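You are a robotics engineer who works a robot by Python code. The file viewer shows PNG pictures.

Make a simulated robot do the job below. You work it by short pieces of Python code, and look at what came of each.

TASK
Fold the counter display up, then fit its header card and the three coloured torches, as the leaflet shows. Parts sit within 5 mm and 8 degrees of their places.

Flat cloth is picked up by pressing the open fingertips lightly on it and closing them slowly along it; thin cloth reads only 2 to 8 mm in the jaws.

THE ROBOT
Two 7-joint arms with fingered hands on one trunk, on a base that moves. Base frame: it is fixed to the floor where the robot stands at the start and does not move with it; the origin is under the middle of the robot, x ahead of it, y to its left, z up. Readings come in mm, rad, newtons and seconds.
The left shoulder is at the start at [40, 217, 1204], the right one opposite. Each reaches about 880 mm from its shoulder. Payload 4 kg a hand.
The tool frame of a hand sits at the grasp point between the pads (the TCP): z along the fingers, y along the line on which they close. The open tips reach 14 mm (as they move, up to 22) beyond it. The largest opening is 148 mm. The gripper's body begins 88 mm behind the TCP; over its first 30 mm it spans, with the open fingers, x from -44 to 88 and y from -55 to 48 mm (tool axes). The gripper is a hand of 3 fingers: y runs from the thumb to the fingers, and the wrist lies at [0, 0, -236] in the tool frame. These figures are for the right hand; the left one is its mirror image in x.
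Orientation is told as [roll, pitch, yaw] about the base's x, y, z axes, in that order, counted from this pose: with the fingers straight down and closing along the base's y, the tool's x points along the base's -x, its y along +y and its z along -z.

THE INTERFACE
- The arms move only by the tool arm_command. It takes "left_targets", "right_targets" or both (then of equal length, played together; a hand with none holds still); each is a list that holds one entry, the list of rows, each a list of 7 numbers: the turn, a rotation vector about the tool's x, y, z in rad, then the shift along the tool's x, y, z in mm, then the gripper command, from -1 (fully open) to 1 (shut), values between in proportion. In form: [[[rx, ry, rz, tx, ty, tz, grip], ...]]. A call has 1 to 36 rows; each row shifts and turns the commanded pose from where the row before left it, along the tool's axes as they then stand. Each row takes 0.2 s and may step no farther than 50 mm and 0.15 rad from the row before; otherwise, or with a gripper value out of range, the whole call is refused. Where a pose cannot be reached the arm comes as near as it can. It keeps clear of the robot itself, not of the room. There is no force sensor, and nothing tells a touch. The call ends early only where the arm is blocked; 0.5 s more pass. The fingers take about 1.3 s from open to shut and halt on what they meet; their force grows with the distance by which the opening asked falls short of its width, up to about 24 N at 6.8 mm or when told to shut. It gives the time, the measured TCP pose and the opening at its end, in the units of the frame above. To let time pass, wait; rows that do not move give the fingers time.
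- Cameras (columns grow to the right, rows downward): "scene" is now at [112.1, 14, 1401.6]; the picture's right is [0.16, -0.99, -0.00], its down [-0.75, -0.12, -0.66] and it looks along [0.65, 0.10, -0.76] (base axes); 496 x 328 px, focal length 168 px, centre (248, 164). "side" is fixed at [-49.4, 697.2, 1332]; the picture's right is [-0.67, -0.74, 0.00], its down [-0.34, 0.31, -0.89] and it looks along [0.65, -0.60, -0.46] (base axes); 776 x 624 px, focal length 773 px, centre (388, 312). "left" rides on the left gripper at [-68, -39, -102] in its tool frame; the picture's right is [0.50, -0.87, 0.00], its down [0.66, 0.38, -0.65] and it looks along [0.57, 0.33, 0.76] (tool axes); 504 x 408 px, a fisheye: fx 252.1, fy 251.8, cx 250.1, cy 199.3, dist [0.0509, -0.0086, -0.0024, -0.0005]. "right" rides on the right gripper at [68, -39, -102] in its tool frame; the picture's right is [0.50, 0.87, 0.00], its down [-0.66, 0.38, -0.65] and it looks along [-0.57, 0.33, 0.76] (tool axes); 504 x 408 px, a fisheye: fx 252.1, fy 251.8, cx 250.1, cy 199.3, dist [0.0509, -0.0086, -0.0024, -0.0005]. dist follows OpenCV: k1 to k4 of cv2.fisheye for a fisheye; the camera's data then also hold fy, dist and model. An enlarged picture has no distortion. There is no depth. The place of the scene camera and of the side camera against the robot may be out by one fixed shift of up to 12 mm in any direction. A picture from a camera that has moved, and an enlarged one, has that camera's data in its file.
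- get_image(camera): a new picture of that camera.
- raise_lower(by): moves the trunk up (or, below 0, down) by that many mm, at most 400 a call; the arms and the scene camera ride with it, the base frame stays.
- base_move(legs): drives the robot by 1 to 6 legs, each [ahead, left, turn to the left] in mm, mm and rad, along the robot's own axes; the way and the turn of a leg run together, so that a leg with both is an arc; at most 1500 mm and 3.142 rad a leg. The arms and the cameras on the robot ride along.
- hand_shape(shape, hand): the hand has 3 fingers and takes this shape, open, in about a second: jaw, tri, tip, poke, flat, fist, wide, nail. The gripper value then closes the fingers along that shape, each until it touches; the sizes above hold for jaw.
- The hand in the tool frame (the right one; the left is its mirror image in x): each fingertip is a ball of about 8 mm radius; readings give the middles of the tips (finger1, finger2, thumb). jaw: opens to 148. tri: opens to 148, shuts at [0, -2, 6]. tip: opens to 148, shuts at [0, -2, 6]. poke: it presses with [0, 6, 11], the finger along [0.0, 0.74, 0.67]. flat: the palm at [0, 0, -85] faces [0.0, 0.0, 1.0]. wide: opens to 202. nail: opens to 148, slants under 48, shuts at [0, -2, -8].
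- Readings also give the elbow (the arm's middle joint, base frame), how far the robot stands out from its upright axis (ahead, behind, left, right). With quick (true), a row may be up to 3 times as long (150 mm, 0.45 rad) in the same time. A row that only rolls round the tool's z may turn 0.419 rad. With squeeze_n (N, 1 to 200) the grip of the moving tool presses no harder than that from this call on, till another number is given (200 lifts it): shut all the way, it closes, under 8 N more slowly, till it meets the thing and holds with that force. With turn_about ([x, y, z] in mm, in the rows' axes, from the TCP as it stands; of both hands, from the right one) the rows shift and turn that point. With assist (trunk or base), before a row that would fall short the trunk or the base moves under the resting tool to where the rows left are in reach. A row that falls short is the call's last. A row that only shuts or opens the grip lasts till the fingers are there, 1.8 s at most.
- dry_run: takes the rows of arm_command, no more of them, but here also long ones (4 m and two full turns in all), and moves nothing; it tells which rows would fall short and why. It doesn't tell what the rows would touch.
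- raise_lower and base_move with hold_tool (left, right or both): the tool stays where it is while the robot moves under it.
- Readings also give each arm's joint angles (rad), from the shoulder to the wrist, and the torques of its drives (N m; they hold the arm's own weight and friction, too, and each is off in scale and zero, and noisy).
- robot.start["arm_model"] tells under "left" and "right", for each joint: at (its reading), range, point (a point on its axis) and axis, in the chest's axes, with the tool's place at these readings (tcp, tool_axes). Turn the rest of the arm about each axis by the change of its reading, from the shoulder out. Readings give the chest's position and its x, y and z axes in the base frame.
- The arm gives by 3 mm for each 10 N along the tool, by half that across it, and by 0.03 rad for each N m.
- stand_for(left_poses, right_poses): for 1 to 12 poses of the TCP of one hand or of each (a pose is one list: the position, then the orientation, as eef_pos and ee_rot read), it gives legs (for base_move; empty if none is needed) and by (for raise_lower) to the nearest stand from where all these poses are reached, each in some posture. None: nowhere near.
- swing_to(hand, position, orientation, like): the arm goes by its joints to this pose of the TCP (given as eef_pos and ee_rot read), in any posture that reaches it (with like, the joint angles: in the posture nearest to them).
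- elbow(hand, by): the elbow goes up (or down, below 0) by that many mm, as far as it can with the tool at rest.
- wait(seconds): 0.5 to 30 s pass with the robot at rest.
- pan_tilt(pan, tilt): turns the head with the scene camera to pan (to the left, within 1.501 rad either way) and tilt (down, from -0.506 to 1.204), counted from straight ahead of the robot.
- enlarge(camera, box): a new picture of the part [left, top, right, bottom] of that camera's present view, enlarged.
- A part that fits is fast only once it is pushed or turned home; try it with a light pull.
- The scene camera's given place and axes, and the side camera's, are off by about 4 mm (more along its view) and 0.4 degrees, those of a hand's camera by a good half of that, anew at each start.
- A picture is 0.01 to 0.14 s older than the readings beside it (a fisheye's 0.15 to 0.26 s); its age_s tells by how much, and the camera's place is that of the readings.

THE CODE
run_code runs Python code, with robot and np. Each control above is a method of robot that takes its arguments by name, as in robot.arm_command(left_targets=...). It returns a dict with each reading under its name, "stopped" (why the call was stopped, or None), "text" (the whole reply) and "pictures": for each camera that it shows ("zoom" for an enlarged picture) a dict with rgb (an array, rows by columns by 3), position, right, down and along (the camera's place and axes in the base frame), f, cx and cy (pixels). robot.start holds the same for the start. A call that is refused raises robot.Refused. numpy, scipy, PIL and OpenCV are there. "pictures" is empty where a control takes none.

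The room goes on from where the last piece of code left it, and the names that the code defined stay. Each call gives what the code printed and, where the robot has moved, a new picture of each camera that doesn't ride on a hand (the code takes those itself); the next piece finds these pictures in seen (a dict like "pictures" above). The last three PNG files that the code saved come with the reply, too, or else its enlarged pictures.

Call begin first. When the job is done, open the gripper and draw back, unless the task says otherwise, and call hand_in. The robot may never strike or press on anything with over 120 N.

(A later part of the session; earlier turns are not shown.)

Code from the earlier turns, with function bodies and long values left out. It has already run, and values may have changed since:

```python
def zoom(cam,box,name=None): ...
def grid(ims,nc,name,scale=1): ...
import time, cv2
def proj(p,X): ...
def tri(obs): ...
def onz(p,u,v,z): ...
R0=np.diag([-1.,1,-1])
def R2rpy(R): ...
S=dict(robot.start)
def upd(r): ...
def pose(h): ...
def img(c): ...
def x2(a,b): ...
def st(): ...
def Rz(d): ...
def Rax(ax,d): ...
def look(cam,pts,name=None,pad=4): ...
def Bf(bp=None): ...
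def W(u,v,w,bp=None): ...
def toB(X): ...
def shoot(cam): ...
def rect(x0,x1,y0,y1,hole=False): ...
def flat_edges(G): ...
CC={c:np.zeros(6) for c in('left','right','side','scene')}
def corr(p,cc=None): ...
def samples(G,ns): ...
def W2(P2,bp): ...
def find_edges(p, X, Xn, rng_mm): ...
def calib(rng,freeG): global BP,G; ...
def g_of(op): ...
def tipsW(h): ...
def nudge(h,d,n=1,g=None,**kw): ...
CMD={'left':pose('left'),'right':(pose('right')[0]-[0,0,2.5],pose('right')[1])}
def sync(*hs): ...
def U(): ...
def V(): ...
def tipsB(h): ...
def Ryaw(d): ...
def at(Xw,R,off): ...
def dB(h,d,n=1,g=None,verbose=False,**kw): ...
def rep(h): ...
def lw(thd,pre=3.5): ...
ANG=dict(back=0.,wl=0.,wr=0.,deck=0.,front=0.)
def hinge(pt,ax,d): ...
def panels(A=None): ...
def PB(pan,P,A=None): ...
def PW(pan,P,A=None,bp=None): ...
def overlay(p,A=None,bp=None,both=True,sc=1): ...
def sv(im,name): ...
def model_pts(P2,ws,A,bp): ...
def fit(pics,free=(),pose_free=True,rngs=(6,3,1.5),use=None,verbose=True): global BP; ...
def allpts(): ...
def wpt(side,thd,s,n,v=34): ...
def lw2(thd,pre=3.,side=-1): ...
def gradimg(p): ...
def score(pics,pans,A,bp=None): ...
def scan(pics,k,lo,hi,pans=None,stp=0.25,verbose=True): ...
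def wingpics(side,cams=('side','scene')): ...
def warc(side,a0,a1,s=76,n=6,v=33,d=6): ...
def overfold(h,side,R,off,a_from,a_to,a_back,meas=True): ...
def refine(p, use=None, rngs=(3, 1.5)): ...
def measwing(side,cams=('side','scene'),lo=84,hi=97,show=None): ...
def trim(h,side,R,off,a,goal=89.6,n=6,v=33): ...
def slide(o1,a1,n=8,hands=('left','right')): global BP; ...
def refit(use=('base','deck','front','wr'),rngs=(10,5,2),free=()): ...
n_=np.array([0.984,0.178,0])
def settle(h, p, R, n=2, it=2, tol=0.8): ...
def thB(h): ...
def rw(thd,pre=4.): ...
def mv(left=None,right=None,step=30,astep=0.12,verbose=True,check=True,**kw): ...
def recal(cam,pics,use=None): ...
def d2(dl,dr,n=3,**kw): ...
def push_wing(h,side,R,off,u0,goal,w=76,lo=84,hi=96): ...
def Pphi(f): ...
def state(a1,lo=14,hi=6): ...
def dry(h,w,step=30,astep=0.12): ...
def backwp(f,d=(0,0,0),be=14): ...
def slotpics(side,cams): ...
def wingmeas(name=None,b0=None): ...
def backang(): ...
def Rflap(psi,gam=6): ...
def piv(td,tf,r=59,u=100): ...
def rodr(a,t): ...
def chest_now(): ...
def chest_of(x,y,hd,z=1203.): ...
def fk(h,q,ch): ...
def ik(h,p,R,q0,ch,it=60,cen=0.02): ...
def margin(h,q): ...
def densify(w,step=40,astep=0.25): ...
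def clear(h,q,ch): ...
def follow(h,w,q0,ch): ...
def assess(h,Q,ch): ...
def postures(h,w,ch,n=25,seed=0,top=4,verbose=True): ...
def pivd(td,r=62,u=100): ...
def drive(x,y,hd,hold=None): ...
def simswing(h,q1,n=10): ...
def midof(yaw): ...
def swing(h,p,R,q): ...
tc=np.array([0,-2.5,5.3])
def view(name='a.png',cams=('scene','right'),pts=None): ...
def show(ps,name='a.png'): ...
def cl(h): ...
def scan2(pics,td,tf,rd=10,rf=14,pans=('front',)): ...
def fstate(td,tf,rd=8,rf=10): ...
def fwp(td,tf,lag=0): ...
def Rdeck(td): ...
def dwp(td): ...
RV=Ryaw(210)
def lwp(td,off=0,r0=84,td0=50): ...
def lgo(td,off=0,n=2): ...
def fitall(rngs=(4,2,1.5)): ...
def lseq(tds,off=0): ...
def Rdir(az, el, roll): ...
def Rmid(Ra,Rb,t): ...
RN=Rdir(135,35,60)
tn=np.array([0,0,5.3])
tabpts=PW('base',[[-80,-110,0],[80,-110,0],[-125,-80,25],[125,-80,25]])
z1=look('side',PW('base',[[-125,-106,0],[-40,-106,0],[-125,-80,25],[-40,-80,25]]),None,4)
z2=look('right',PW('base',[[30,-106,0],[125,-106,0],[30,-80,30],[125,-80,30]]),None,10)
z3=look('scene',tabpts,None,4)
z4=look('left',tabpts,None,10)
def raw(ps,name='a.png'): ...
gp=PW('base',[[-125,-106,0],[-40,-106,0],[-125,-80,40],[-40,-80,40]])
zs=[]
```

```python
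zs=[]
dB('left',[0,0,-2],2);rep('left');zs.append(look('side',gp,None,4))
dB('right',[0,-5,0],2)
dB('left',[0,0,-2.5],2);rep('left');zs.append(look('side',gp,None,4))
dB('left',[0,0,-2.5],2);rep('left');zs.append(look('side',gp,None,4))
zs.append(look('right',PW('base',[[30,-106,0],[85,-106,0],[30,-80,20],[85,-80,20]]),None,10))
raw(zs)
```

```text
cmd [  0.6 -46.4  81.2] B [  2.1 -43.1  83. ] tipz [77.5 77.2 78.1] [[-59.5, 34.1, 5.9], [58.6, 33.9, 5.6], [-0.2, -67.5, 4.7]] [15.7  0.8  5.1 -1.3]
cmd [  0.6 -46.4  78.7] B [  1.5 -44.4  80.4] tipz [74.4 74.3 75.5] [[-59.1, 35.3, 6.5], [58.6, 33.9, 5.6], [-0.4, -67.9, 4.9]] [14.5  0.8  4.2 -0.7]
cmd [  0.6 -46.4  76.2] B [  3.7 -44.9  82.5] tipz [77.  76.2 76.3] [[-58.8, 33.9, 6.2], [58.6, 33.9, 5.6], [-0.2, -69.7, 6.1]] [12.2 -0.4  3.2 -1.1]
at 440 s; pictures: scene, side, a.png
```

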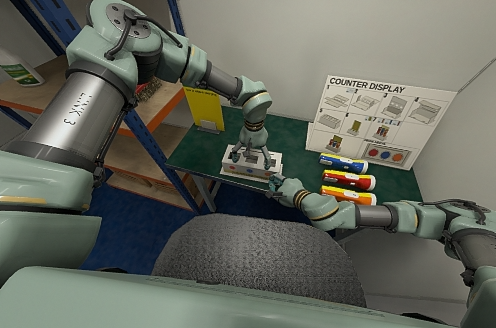

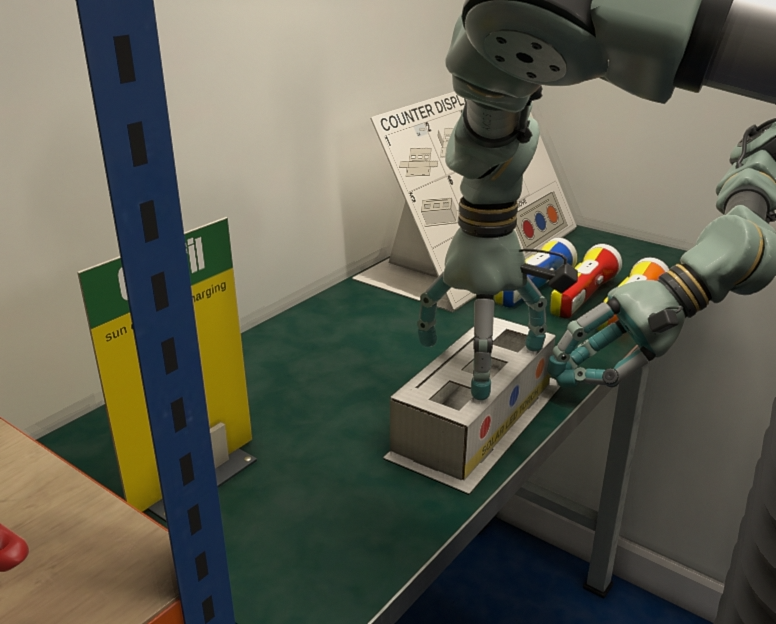

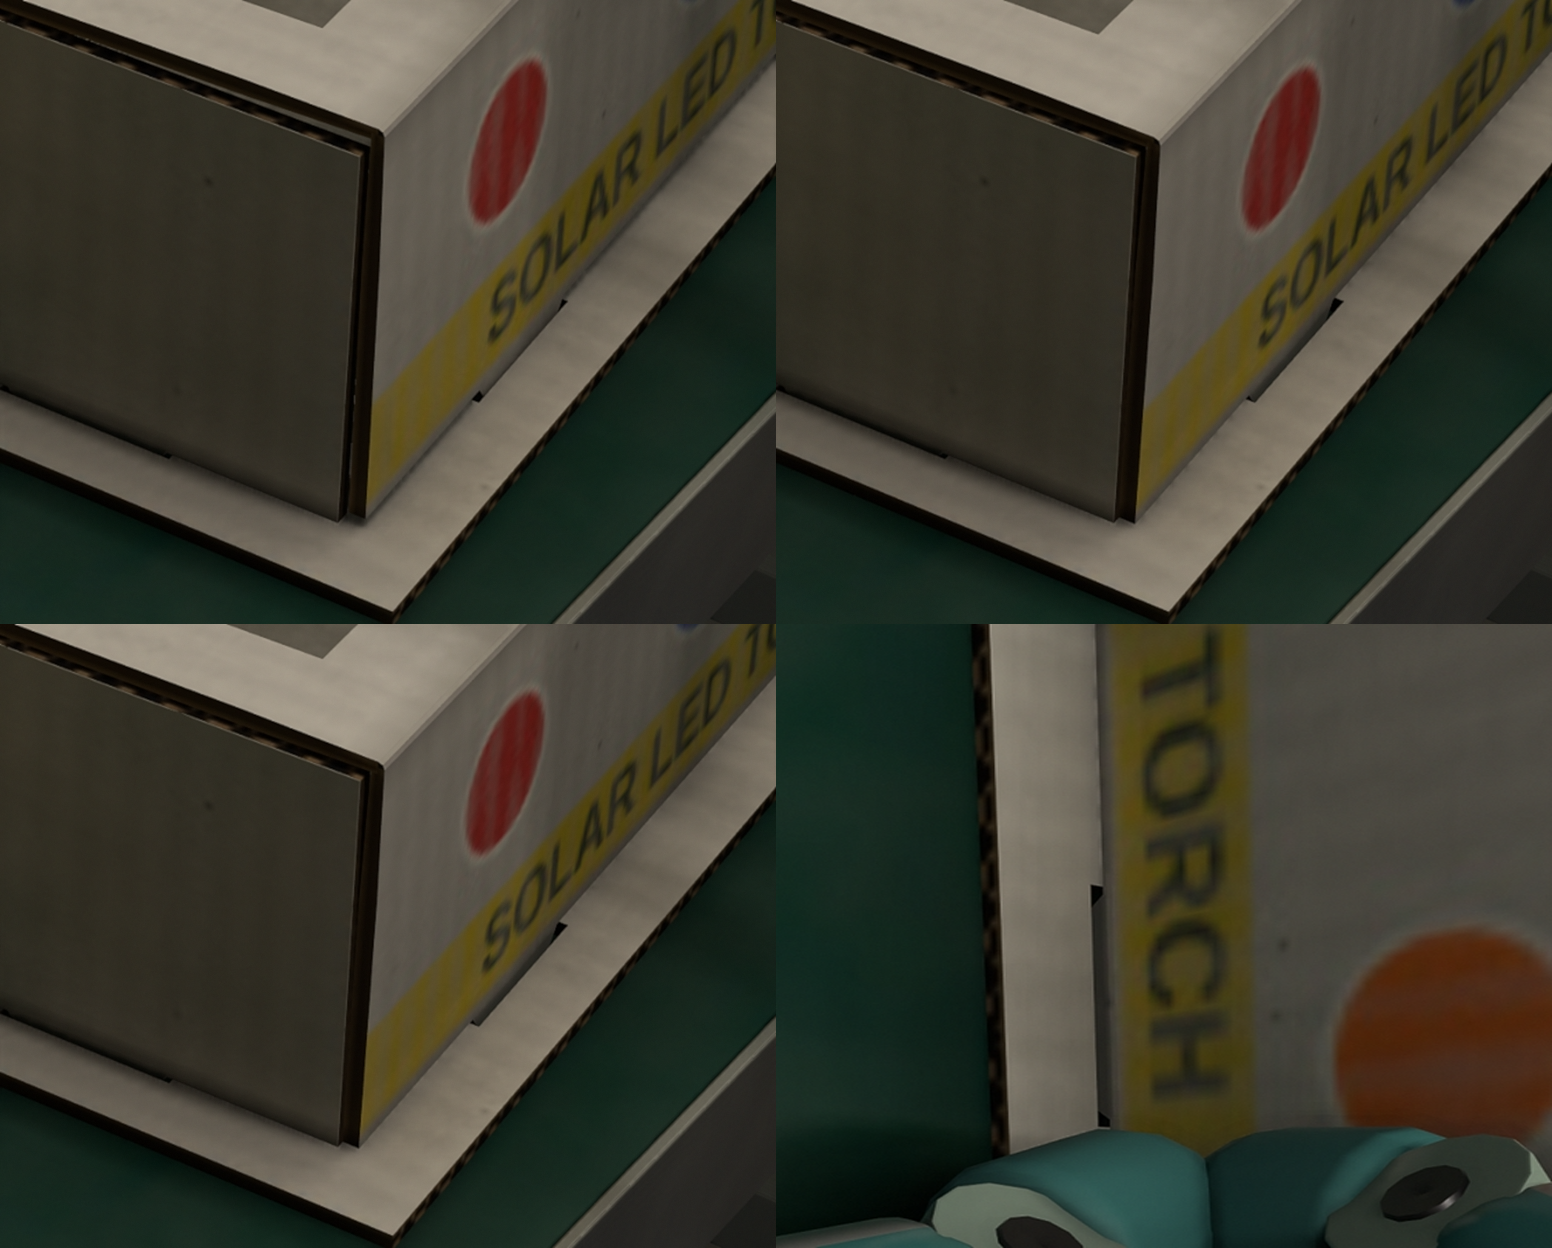

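```python
zs=[]
dB('left',[0,0,-1.5],2);rep('left');zs.append(look('side',gp,None,4))
dB('left',[0,0,8],3);rep('left');zs.append(look('side',gp,None,4))
dB('left',[0,0,4],2);rep('left');zs.append(look('side',gp,None,4))
dB('left',[0,0,8],2);rep('left');upd(robot.wait(seconds=1));zs.append(look('side',gp,None,4))
raw(zs)
```

```text
cmd [  0.6 -46.4  74.7] B [  3.8 -44.9  82.3] tipz [76.7 76.  76.3] [[-58.8, 33.9, 6.2], [58.6, 33.9, 5.6], [-0.2, -69.7, 6.1]] [12.8  0.1  3.3 -0.6]
cmd [  0.6 -46.4  82.7] B [  3.7 -45.6  83.4] tipz [77.2 77.4 77.5] [[-57.7, 35.7, 6.5], [58.6, 33.9, 5.6], [-0.3, -66.7, 6.0]] [18.2  1.6  5.2 -1.4]
cmd [  0.6 -46.4  86.7] B [  1.9 -44.4  85.2] tipz [78.7 79.6 78.5] [[-56.6, 33.6, 6.3], [58.6, 33.9, 5.6], [0.5, -67.9, 6.9]] [19.2  0.5  6.2 -1.2]
cmd [  0.6 -46.4  94.7] B [  1.3 -46.2  94.4] tipz [87.8 88.8 87.7] [[-58.9, 33.5, 6.4], [58.6, 33.9, 5.6], [0.5, -67.9, 6.9]] [19.1  1.4  6.2 -1.1]
at 445 s; pictures: scene, side, a.png
```

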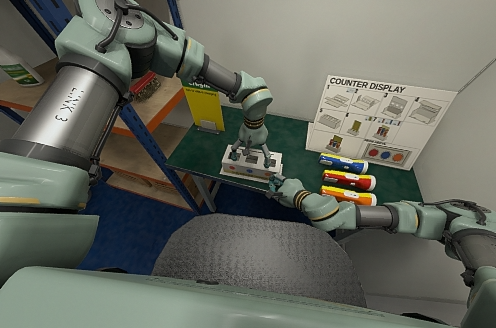

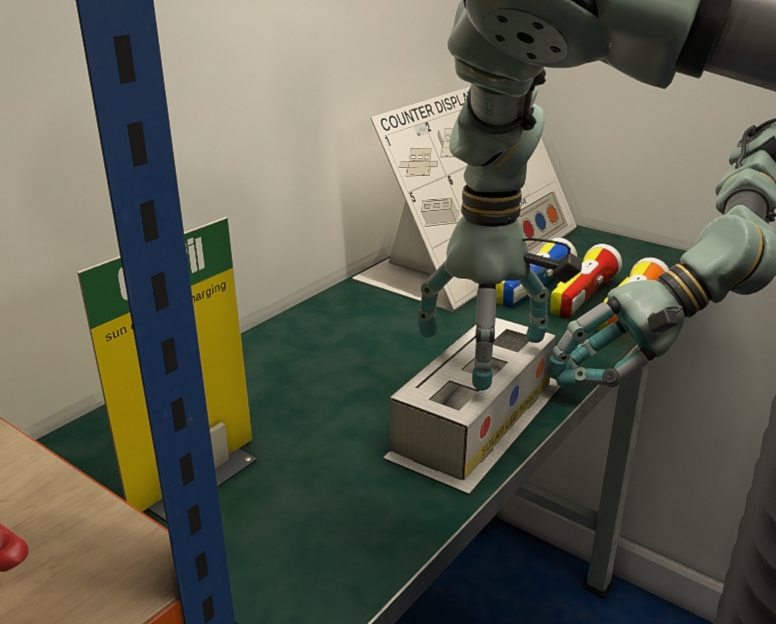

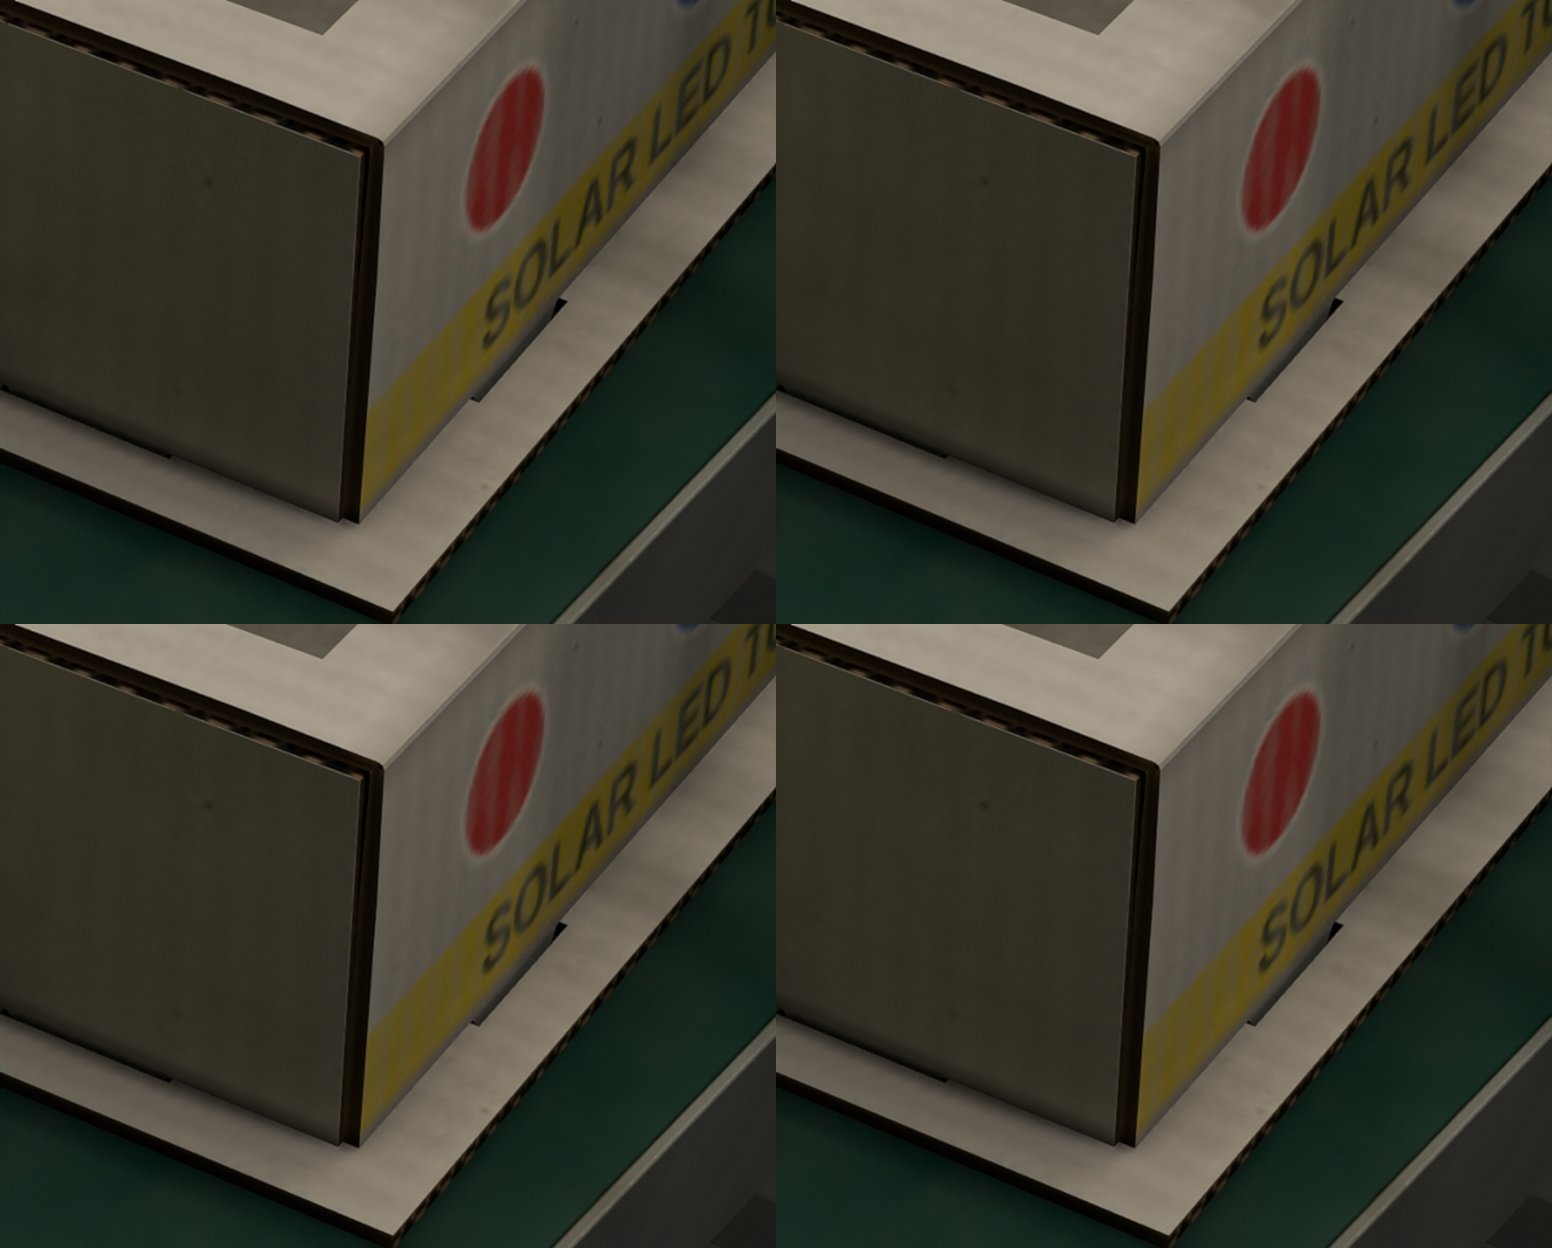

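```python
mv(left=[(W(0,-45,190),RV)],right=[(at(W(105,-125,45),RN,tn),RN)],verbose=False);cl('left');cl('right')
ANG.update(deck=89.8,front=90)
p1,p2=fitall()
zoom('scene',[305,108,410,185],'a.png')
zoom('side',[60,200,290,530],'b.png')
zoom('scene',[165,65,245,145],'c.png')
```

```text
left [245.7, 274.5, 1351.8] {} [2.03, 0.17, -2.2, 1.59, -1.42, 1.27, 2.74]
right [375.9, -428.7, 1024.0] {'right': 70, 'table': 117, 'body': 100} [0.87, 0.78, -1.69, 2.37, 0.24, -1.26, 2.64]
fit [489.1 132.3 804.6] 14.08 {'back': 90.4, 'wl': 89.7, 'wr': 89.8, 'deck': 89.4, 'front': 90.0} [(158, 0.13), (162, 0.07)] {'base': 22, 'wl': 0, 'wr': 0, 'deck': 298, 'front': 0}
at 446 s; pictures: scene, side, a.png, b.png, c.png
```

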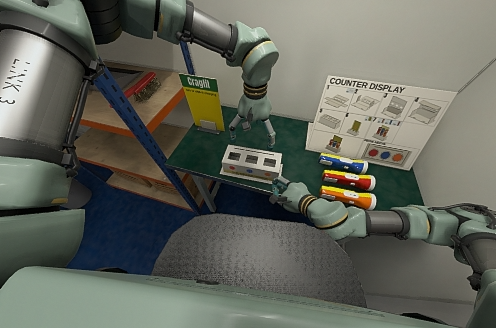

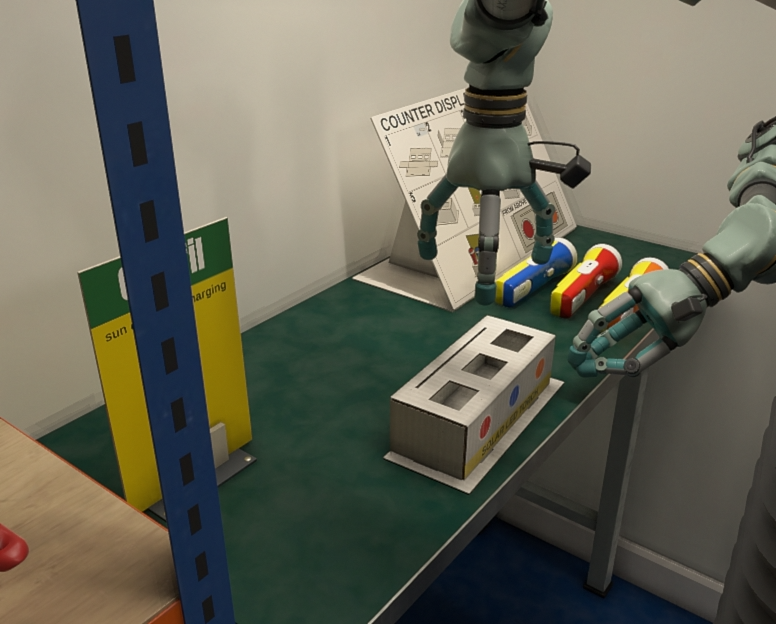

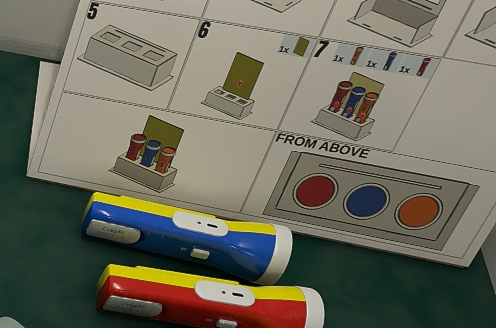

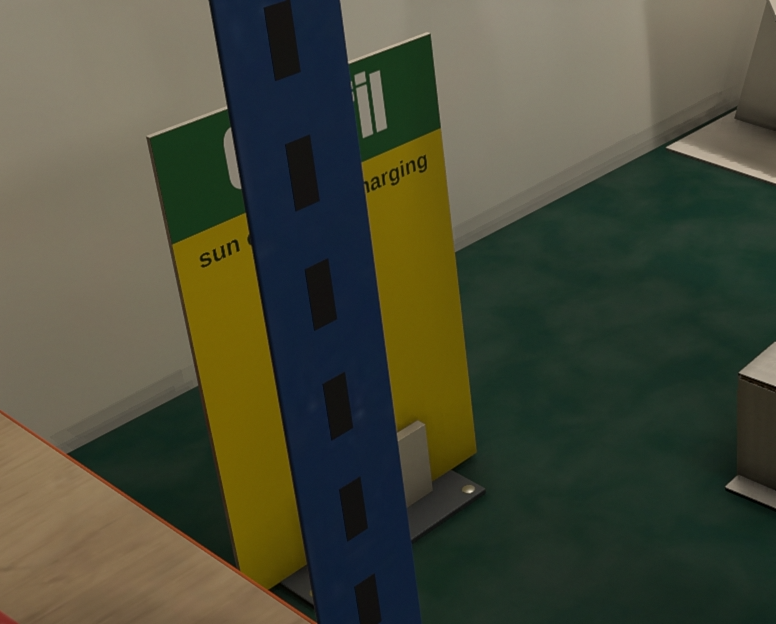

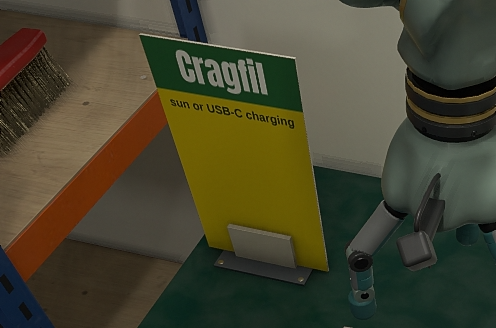

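```python
Cc=np.array([[548,495,1067],[574,338,1069],[578,335,800],[552,492,800.]])
zsd=[look('side',Cc[i:i+1],None,20) for i in range(3)]
zsc=[look('scene',Cc[i:i+1],None,10) for i in range(4)]
grid([cv2.resize(p['rgb'],(388,312)) for p in zsd]+[np.zeros((312,388,3),np.uint8)]+[cv2.resize(p['rgb'],(496,328))[8:320,54:442] for p in zsc],4,'a.png')
print([p['rgb'].shape for p in zsd+zsc],CC)
```

```text
[(624, 776, 3), (624, 776, 3), (624, 776, 3), (328, 496, 3), (328, 496, 3), (328, 496, 3), (328, 496, 3)] {'left': array([-0.8,  3. , -1.6, -3.3, -1.1,  1.2]), 'right': array([ 1.8,  0. , -5.5, -6.5,  1.1,  1.7]), 'side': array([-6.8,  0. ,  6.6,  2.6, -2. ,  1.2]), 'scene': array([ 1.9, -2.8,  3.6, -0.8, -3.8,  3.4])}
at 446 s; pictures: a.png
```

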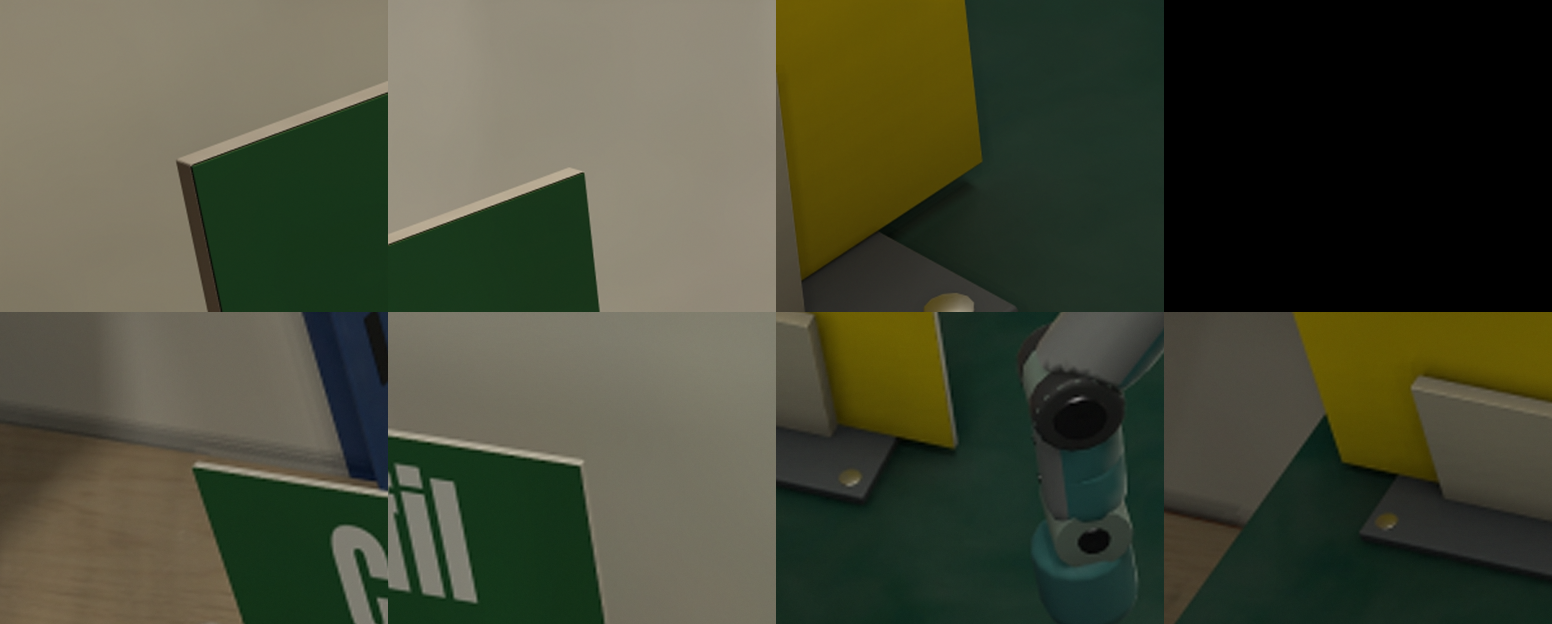

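```python
sd=[(191.5,166),(584.5-388,173),(982-776,161)]
sc=[(193.5,467.5-312),(580-388,465-312),(953-776,448-312),(1342-1164,462-312)]
CX=[]
for i in range(3):
    X,e=tri([(corr(zsd[i]),sd[i][0]*2,sd[i][1]*2),(corr(zsc[i]),sc[i][0]+54,sc[i][1]+8)]);print(X,e);CX.append(X)
CX=np.array(CX);print(np.linalg.norm(CX[0]-CX[1]),np.linalg.norm(CX[1]-CX[2]),np.degrees(np.arctan2(*(CX[0]-CX[1])[[0,1]]*[-1,1])))
print('thick',onz(corr(zsd[0]),177*2,161*2,CX[0][2])-onz(corr(zsd[0]),191.5*2,166*2,CX[0][2]))
print(onz(corr(zsc[3]),sc[3][0]+54,sc[3][1]+8,CX[2][2]))
print(toB(CX))
r=robot.pan_tilt(pan=0.7,tilt=0.1);upd(r);sv(img('scene')['rgb'],'a.png')
upd(robot.pan_tilt(pan=0.12,tilt=0.95))
```

```text
[ 553.9  498.5 1066.5] [0.5, 0.5]
[ 581.8  340.8 1066.8] [0.2, 0.2]
[579.  340.7 806.2] [0.2, 0.2]
160.1439180995339 260.556624745878 10.0484860431683
thick [2.3 0.6 0. ]
[550.3 497.8 806.2]
[[-339.4  151.9  261.9]
 [-179.6  140.6  262.2]
 [-180.3  137.8    1.6]]
at 449 s; pictures: scene, side, a.png
```

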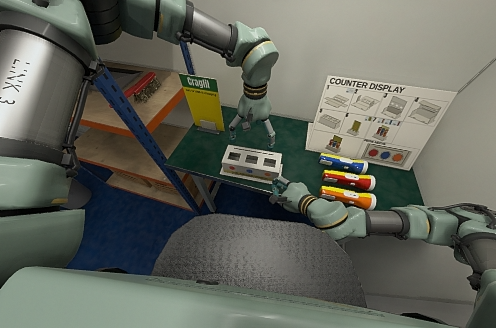

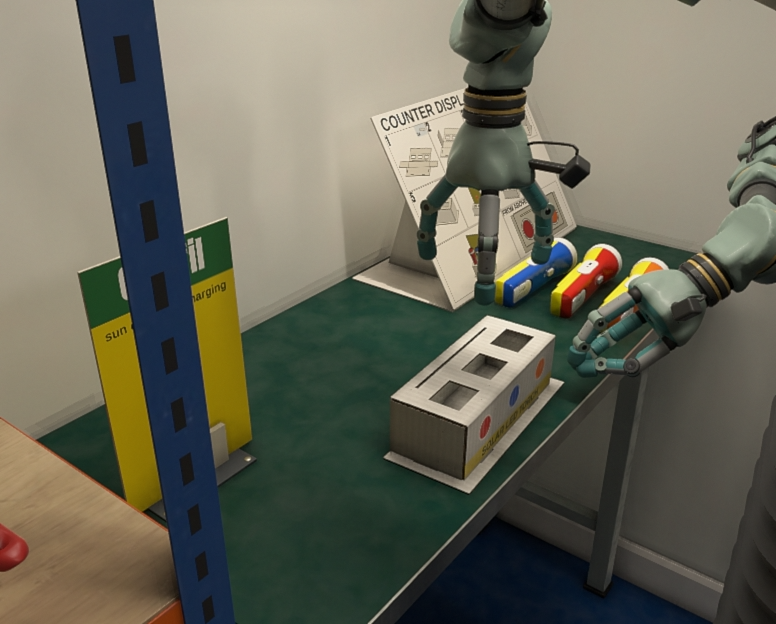

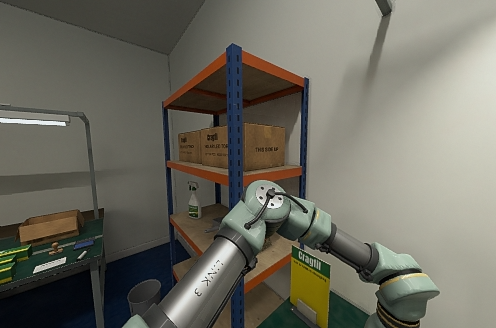

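```python
cT=(CX[0]+CX[1])/2+n_*1.2;print(cT,S['stands out'])
def Rabs(d): return Rz(d)@R0
def cardpath(yaw):
    Rg=Rabs(10.05+yaw);Rs=Ryaw(yaw)
    g=cT+[0,0,-15]
    return [(g+[0,0,50],Rg),(g,Rg),(g+[0,0,110],Rg),(W(0,-14,355),Rs),(W(0,-14,245),Rs)]
for stand in[(56,-40,10,1203),(56,-40,10,1300),(56,-84,25,1300),(40,0,10,1300),(70,-40,0,1300)]:
    for yaw in(90,-90):
        print(stand,yaw);postures('left',cardpath(yaw),chest_of(*stand),n=12,top=2)
```

```text
[ 569.1  419.8 1066.6] [593.0, 276.0, 327.0, 519.0]
(56, -40, 10, 1203) 90
left -0.37 0.35 {'shelf': -6, 'back': 138, 'right': 622, 'table': 399, 'body': 234} [2.09, 0.66, -2.21, 1.11, -1.64, 1.82, -0.27] [1.92, 0.48, -1.78, 1.9, -1.81, 1.72, 0.91] elb [ 290.  428. 1341.]
left -0.39 0.31 {'shelf': -5, 'back': 138, 'right': 622, 'table': 400, 'body': 234} [2.11, 0.65, -2.26, 1.11, -1.6, 1.79, -0.27] [1.92, 0.48, -1.79, 1.9, -1.81, 1.71, 0.91] elb [ 290.  425. 1346.]
(56, -40, 10, 1203) -90
left -0.64 0.16 {'shelf': -10, 'back': 138, 'right': 622, 'table': 396, 'body': 229} [2.04, 0.68, -2.08, 1.11, 2.59, -1.9, 0.94] [1.99, 0.46, -1.87, 1.9, 2.38, -1.63, 1.9] elb [ 290.  435. 1327.]
left -0.64 0.16 {'shelf': -10, 'back': 138, 'right': 622, 'table': 396, 'body': 229} [2.04, 0.68, -2.09, 1.11, 2.59, -1.89, 0.93] [1.99, 0.46, -1.87, 1.9, 2.38, -1.62, 1.9] elb [ 290.  434. 1328.]
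(56, -40, 10, 1300) 90
left -0.48 0.36 {'shelf': -12, 'back': 138, 'right': 622, 'table': 429, 'body': 241} [1.94, 0.7, -2.21, 1.2, -1.63, 1.59, -0.11] [1.78, 0.46, -1.91, 1.93, -1.92, 1.52, 1.05] elb [ 296.  443. 1392.]
left -0.51 0.31 {'shelf': -11, 'back': 138, 'right': 622, 'table': 429, 'body': 241} [1.96, 0.69, -2.25, 1.2, -1.58, 1.56, -0.11] [1.78, 0.46, -1.91, 1.93, -1.92, 1.52, 1.05] elb [ 297.  440. 1397.]
(56, -40, 10, 1300) -90
left -0.52 0.36 {'shelf': -14, 'back': 138, 'right': 622, 'table': 429, 'body': 236} [1.91, 0.72, -2.14, 1.2, 2.43, -1.63, 0.86] [1.87, 0.42, -2.04, 1.93, 2.12, -1.37, 1.87] elb [ 295.  446. 1384.]
left -0.52 0.36 {'shelf': -14, 'back': 138, 'right': 622, 'table': 429, 'body': 236} [1.91, 0.72, -2.14, 1.2, 2.43, -1.63, 0.86] [1.87, 0.42, -2.04, 1.93, 2.12, -1.37, 1.87] elb [ 295.  446. 1385.]
(56, -84, 25, 1300) 90
left 0.2 0.2 {'shelf': 63, 'back': 138, 'right': 622, 'table': 397, 'body': 248} [1.64, 0.24, -1.67, 0.46, -2.1, 1.95, -0.67] [1.48, 0.27, -1.51, 1.69, -2.3, 1.98, 0.57] elb [ 304.  333. 1326.]
left 0.19 0.19 {'shelf': 76, 'back': 138, 'right': 622, 'table': 429, 'body': 242} [1.74, 0.2, -2.2, 0.47, -1.51, 1.78, -0.63] [1.74, 0.24, -1.87, 1.69, -1.88, 1.55, 0.76] elb [ 306.  325. 1347.]
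(56, -84, 25, 1300) -90
left 0.2 0.2 {'shelf': 64, 'back': 138, 'right': 622, 'table': 377, 'body': 248} [1.45, 0.14, -0.54, 0.46, 1.45, -2.35, 0.72] [1.43, 0.27, -1.44, 1.69, 2.16, -2.08, 1.93] elb [ 315.  315. 1285.]
left 0.2 0.2 {'shelf': 63, 'back': 138, 'right': 622, 'table': 429, 'body': 245} [1.7, 0.22, -1.98, 0.47, 2.55, -1.85, 0.53] [1.62, 0.27, -1.7, 1.69, 2.15, -1.75, 1.77] elb [ 304.  330. 1338.]
(40, 0, 10, 1300) 90
left -0.84 0.38 {'shelf': -31, 'back': 138, 'right': 622, 'table': 429, 'body': 235} [1.93, 0.63, -2.19, 1.21, -1.61, 1.58, -0.03] [1.78, 0.34, -1.91, 1.84, -1.87, 1.5, 1.08] elb [ 299.  464. 1394.]
left -0.87 0.33 {'shelf': -30, 'back': 138, 'right': 622, 'table': 429, 'body': 235} [1.95, 0.62, -2.23, 1.21, -1.57, 1.55, -0.03] [1.78, 0.34, -1.92, 1.84, -1.87, 1.49, 1.08] elb [ 300.  461. 1399.]
(40, 0, 10, 1300) -90
left -0.92 0.36 {'shelf': -34, 'back': 138, 'right': 622, 'table': 429, 'body': 232} [1.9, 0.64, -2.13, 1.21, 2.44, -1.61, 0.93] [1.85, 0.31, -2.01, 1.84, 2.15, -1.39, 1.89] elb [ 298.  467. 1388.]
left -0.92 0.36 {'shelf': -34, 'back': 138, 'right': 622, 'table': 429, 'body': 232} [1.91, 0.64, -2.14, 1.21, 2.44, -1.61, 0.92] [1.85, 0.31, -2.01, 1.84, 2.15, -1.39, 1.89] elb [ 298.  466. 1388.]
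(70, -40, 0, 1300) 90
left -1.11 0.33 {'shelf': -42, 'back': 138, 'right': 622, 'table': 341, 'body': 230} [1.19, 1.02, -0.84, 1.47, 2.33, -2.53, -1.63] [1.52, 0.73, -1.57, 2.14, 2.14, -1.9, -0.88] elb [ 312.  476. 1243.]
left -1.15 0.37 {'shelf': -46, 'back': 138, 'right': 622, 'table': 429, 'body': 230} [2.02, 1.05, -2.16, 1.47, 2.32, -1.69, -2.12] [1.9, 0.66, -2.07, 2.14, 2.04, -1.4, -1.09] elb [ 299.  481. 1374.]
(70, -40, 0, 1300) -90
left -1.15 0.37 {'shelf': -46, 'back': 138, 'right': 622, 'table': 429, 'body': 230} [2.03, 1.05, -2.19, 1.47, 2.33, -1.68, 1.01] [1.9, 0.66, -2.07, 2.14, 2.04, -1.4, 2.05] elb [ 299.  480. 1378.]
left -1.15 0.37 {'shelf': -46, 'back': 138, 'right': 622, 'table': 429, 'body': 230} [2.03, 1.05, -2.18, 1.47, 2.33, -1.68, 1.01] [1.9, 0.66, -2.07, 2.14, 2.04, -1.4, 2.05] elb [ 299.  481. 1377.]
at 449 s; pictures: none, as the robot has not moved
```

```python
upd(robot.raise_lower(by=95));sync()
print(S['chest position'],toB(pose('right')[0]),toB(pose('left')[0]))
drive(58,-84,25)
st();cl('left');cl('right');print(toB(pose('right')[0]),toB(pose('left')[0]))
```

```text
[-13.4, -90.7, 1300.3] [ 108.5 -131.7  141.1] [  3.1 -45.4 286.4]
drive None [55.0, -88.0, 0.434]
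left [ 500.5  162.9 1090.8] [  -0.1    0.1 -133. ] elbow [284.8, 300.3, 1448.9] q [2.037, 0.173, -2.204, 1.59, -1.414, 1.267, 2.735]
right [453.4  35.4 947.3] [ 35.8  45.  -71.8] elbow [479.4, -389.2, 1118.3] q [0.88, 0.778, -1.695, 2.374, 0.243, -1.265, 2.648]
[55.0, -88.0, 0.434] [593.0, 276.0, 326.0, 520.0] [61.4, -86.1, 1300.2]
left [284.8, 300.3, 1448.9] {} [2.04, 0.17, -2.2, 1.59, -1.41, 1.27, 2.74]
right [479.4, -389.2, 1118.3] {'right': 91, 'body': 100} [0.88, 0.78, -1.7, 2.37, 0.24, -1.26, 2.65]
[ 85.4 -58.2 142.7] [-26.9  18.5 286.2]
at 453 s; pictures: scene, side
```

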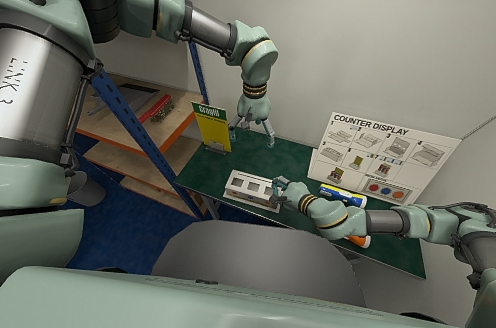

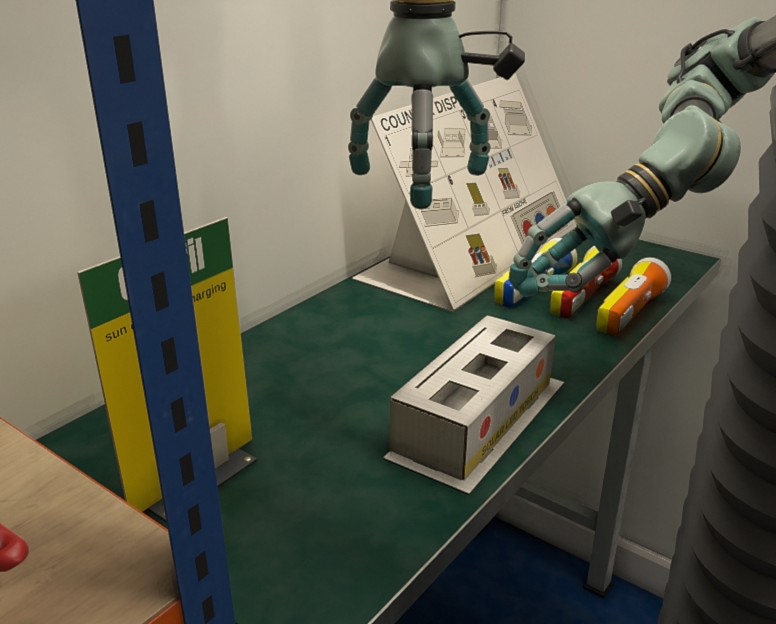

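```python
def gmv(h,w,minc=15,**kw):
    w=[((x[0] if x[0] is not None else CMD[h][0]),(x[1] if x[1] is not None else CMD[h][1]),*x[2:]) for x in w]
    Q=follow(h,[CMD[h]]+[x[:2] for x in w],S[h+'_joint angles'],chest_now())
    if Q is None: raise RuntimeError('model: no path')
    mg,c=assess(h,Q,chest_now())
    if min(c.values())<minc: print(mg,c);raise RuntimeError('model: too close')
    r=mv(**{h:w},verbose=False,**kw);cl(h);return r
gmv('right',[(W(175,-50,150),Rdir(160,45,60))])
p1=look('side',allpts(),None,8);fit([p1],use=['base','deck'],rngs=(3,1.5))
p2=look('scene',allpts(),None,6);recal('scene',[p2],['base','deck'])
p3=look('right',allpts(),None,6)
show([p1,p2,p3,look('left',allpts(),None,6)])
```

```text
right [489.2, -464.4, 1253.5] {'right': 14} [1.41, 1.07, -2.09, 2.29, 0.61, -0.52, 1.92]
fit [489.3 132.2 804.6] 14.01 {'back': 90.4, 'wl': 89.7, 'wr': 89.8, 'deck': 89.4, 'front': 90.0} [(159, 0.08)] {'base': 5, 'wl': 0, 'wr': 0, 'deck': 154, 'front': 0}
scene [ 2.1 -2.5  3.8  0.  -2.6  4.7] 0.008446374547697595
at 455 s; pictures: scene, side, a.png
```

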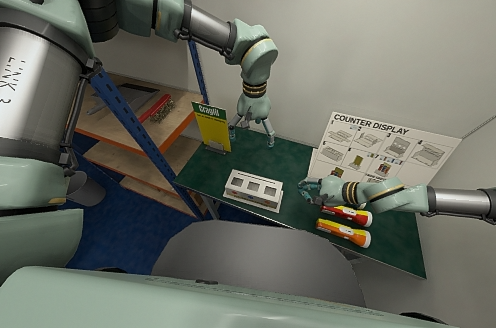

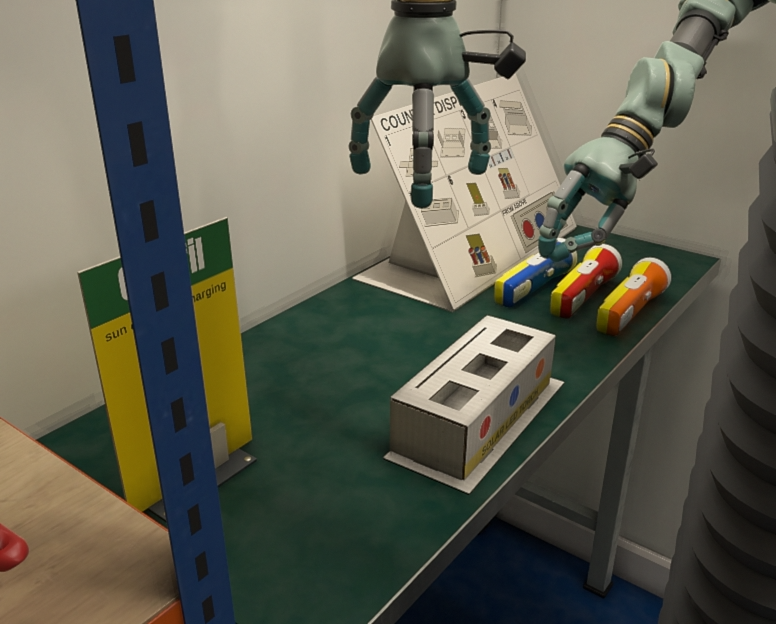

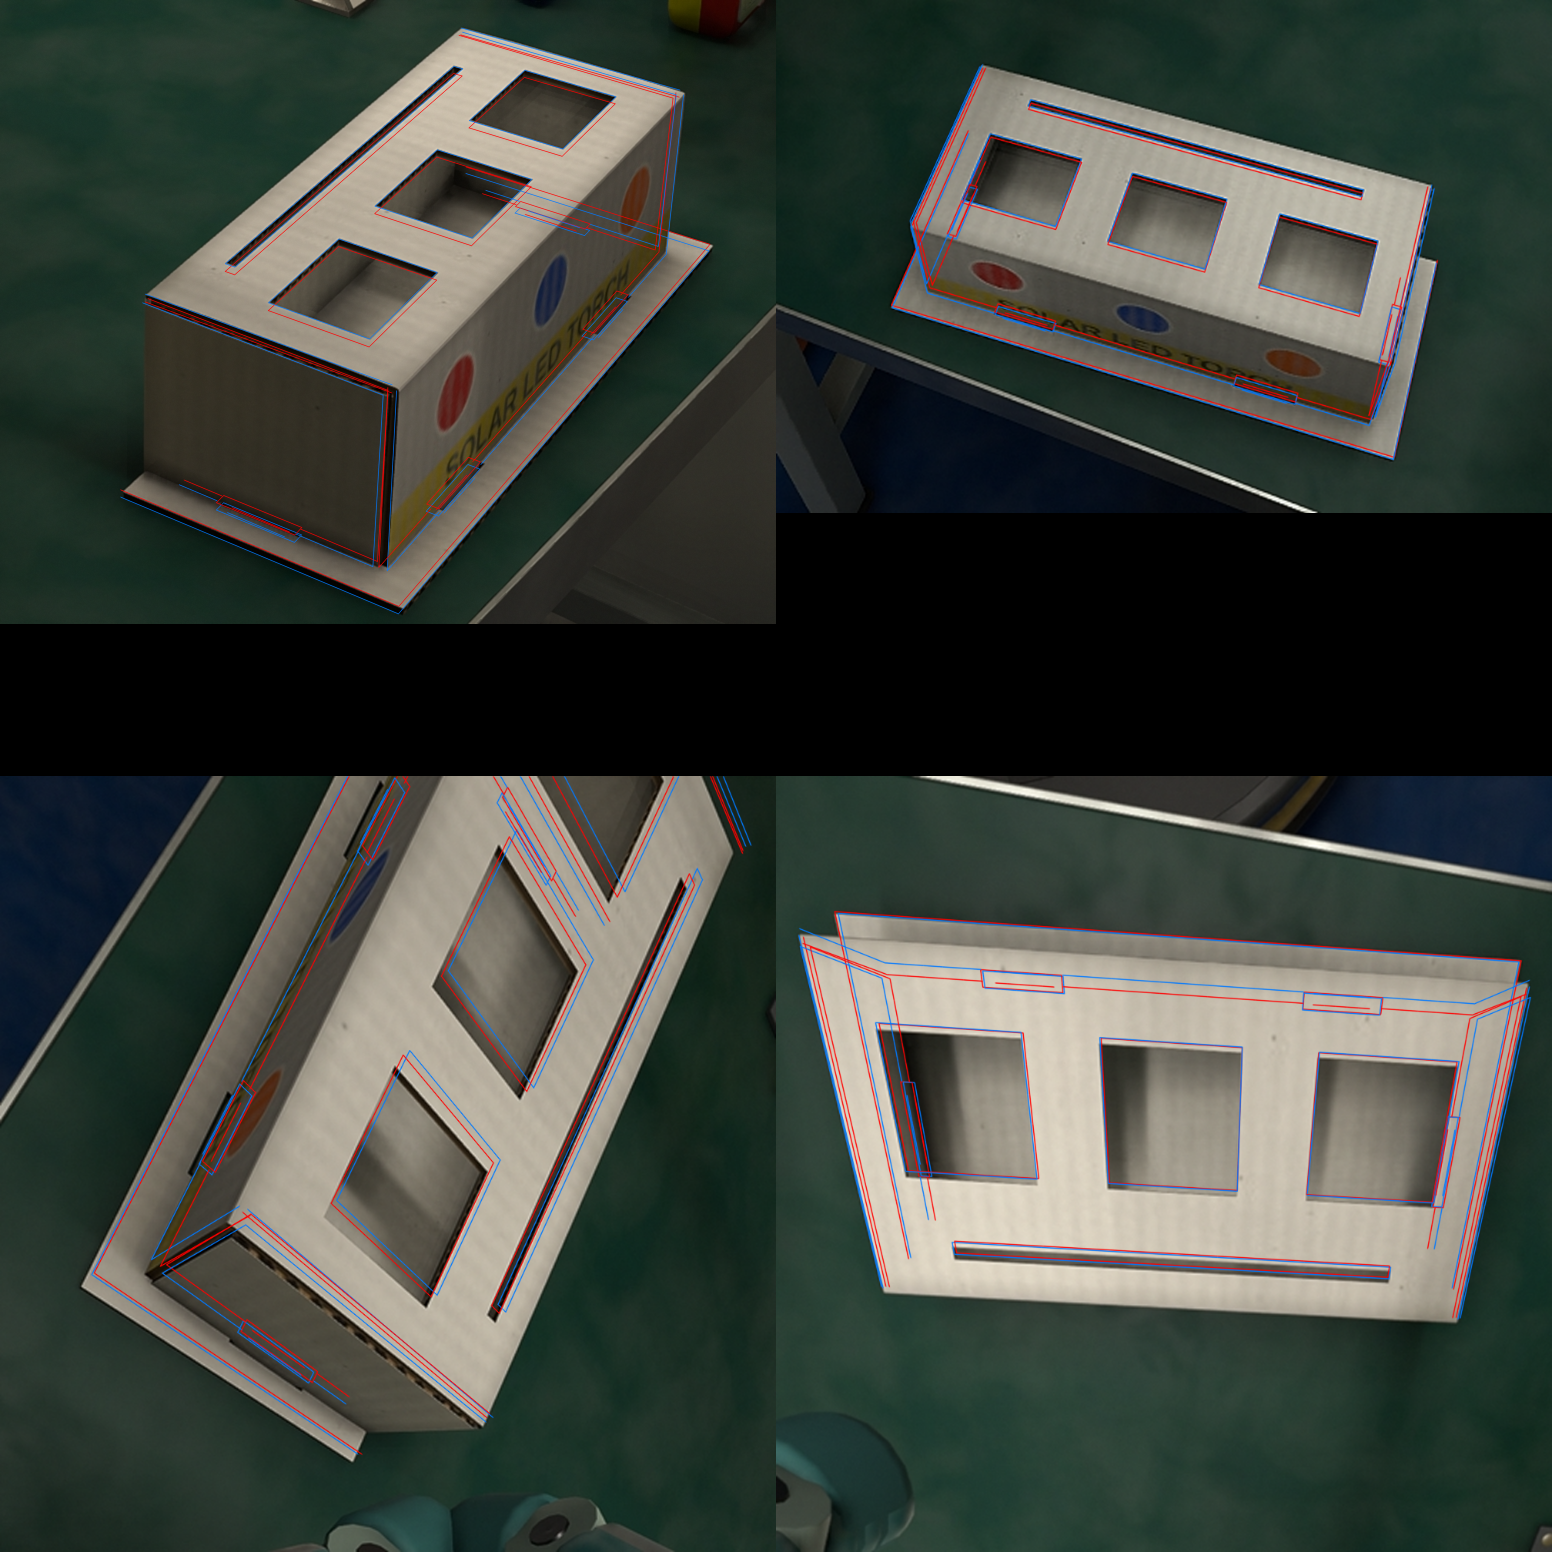

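```python
upd(robot.elbow(hand='right',by=70));cl('right')
Rg=Rabs(10.05+90)
gmv('left',[(np.array([500,170,1130.]),Ryaw(150),g_of(44)),(np.array([510,220,1130.]),Rg)])
gmv('left',[(np.array([545,330,1125.]),Rg)])
pg=lambda dz: at(cT+[0,0,dz],Rg,tc)
gmv('left',[(pg(50),Rg)])
print(settle('left',pg(25),Rg));cl('left')
top=np.array([CX[0],CX[1],CX[0]+[0,0,60],CX[1]+[0,0,60],CX[0]-[0,0,40],CX[1]-[0,0,40]])
z1=look('side',top,None,10);z2=look('scene',top,None,6);z3=img('left');z3['cam']='left'
def mark(p,Xs,col=(255,0,255),r=3):
    im=p['rgb'].copy()
    for u,v in proj(corr(p),Xs): cv2.circle(im,(int(round((u-.5)*8)),int(round((v-.5)*8))),r*8,col,1,cv2.LINE_AA,3)
    return {**p,'rgb':im}
pts=np.vstack([CX,tipsW('left')])
raw([mark(z,pts) for z in(z1,z2,z3)])
```

```text
right [520.1, -415.6, 1313.0] {'right': 56} [1.7, 0.9, -2.54, 2.27, -0.05, -0.46, 2.65]
left [263.6, 334.7, 1450.1] {'shelf': 105} [2.03, 0.29, -2.13, 1.49, -1.49, 1.45, 0.3]
left [267.1, 350.8, 1418.7] {'shelf': 88} [1.94, 0.31, -2.2, 1.12, -1.47, 1.56, -0.11]
left [298.5, 328.2, 1373.7] {'shelf': 85} [1.81, 0.22, -2.26, 0.53, -1.45, 1.77, -0.62]
[-1.5  2.7  0.2]
left [297.7, 336.2, 1357.9] {'shelf': 85} [1.76, 0.25, -2.18, 0.57, -1.52, 1.72, -0.57]
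at 467 s; pictures: scene, side, a.png
```

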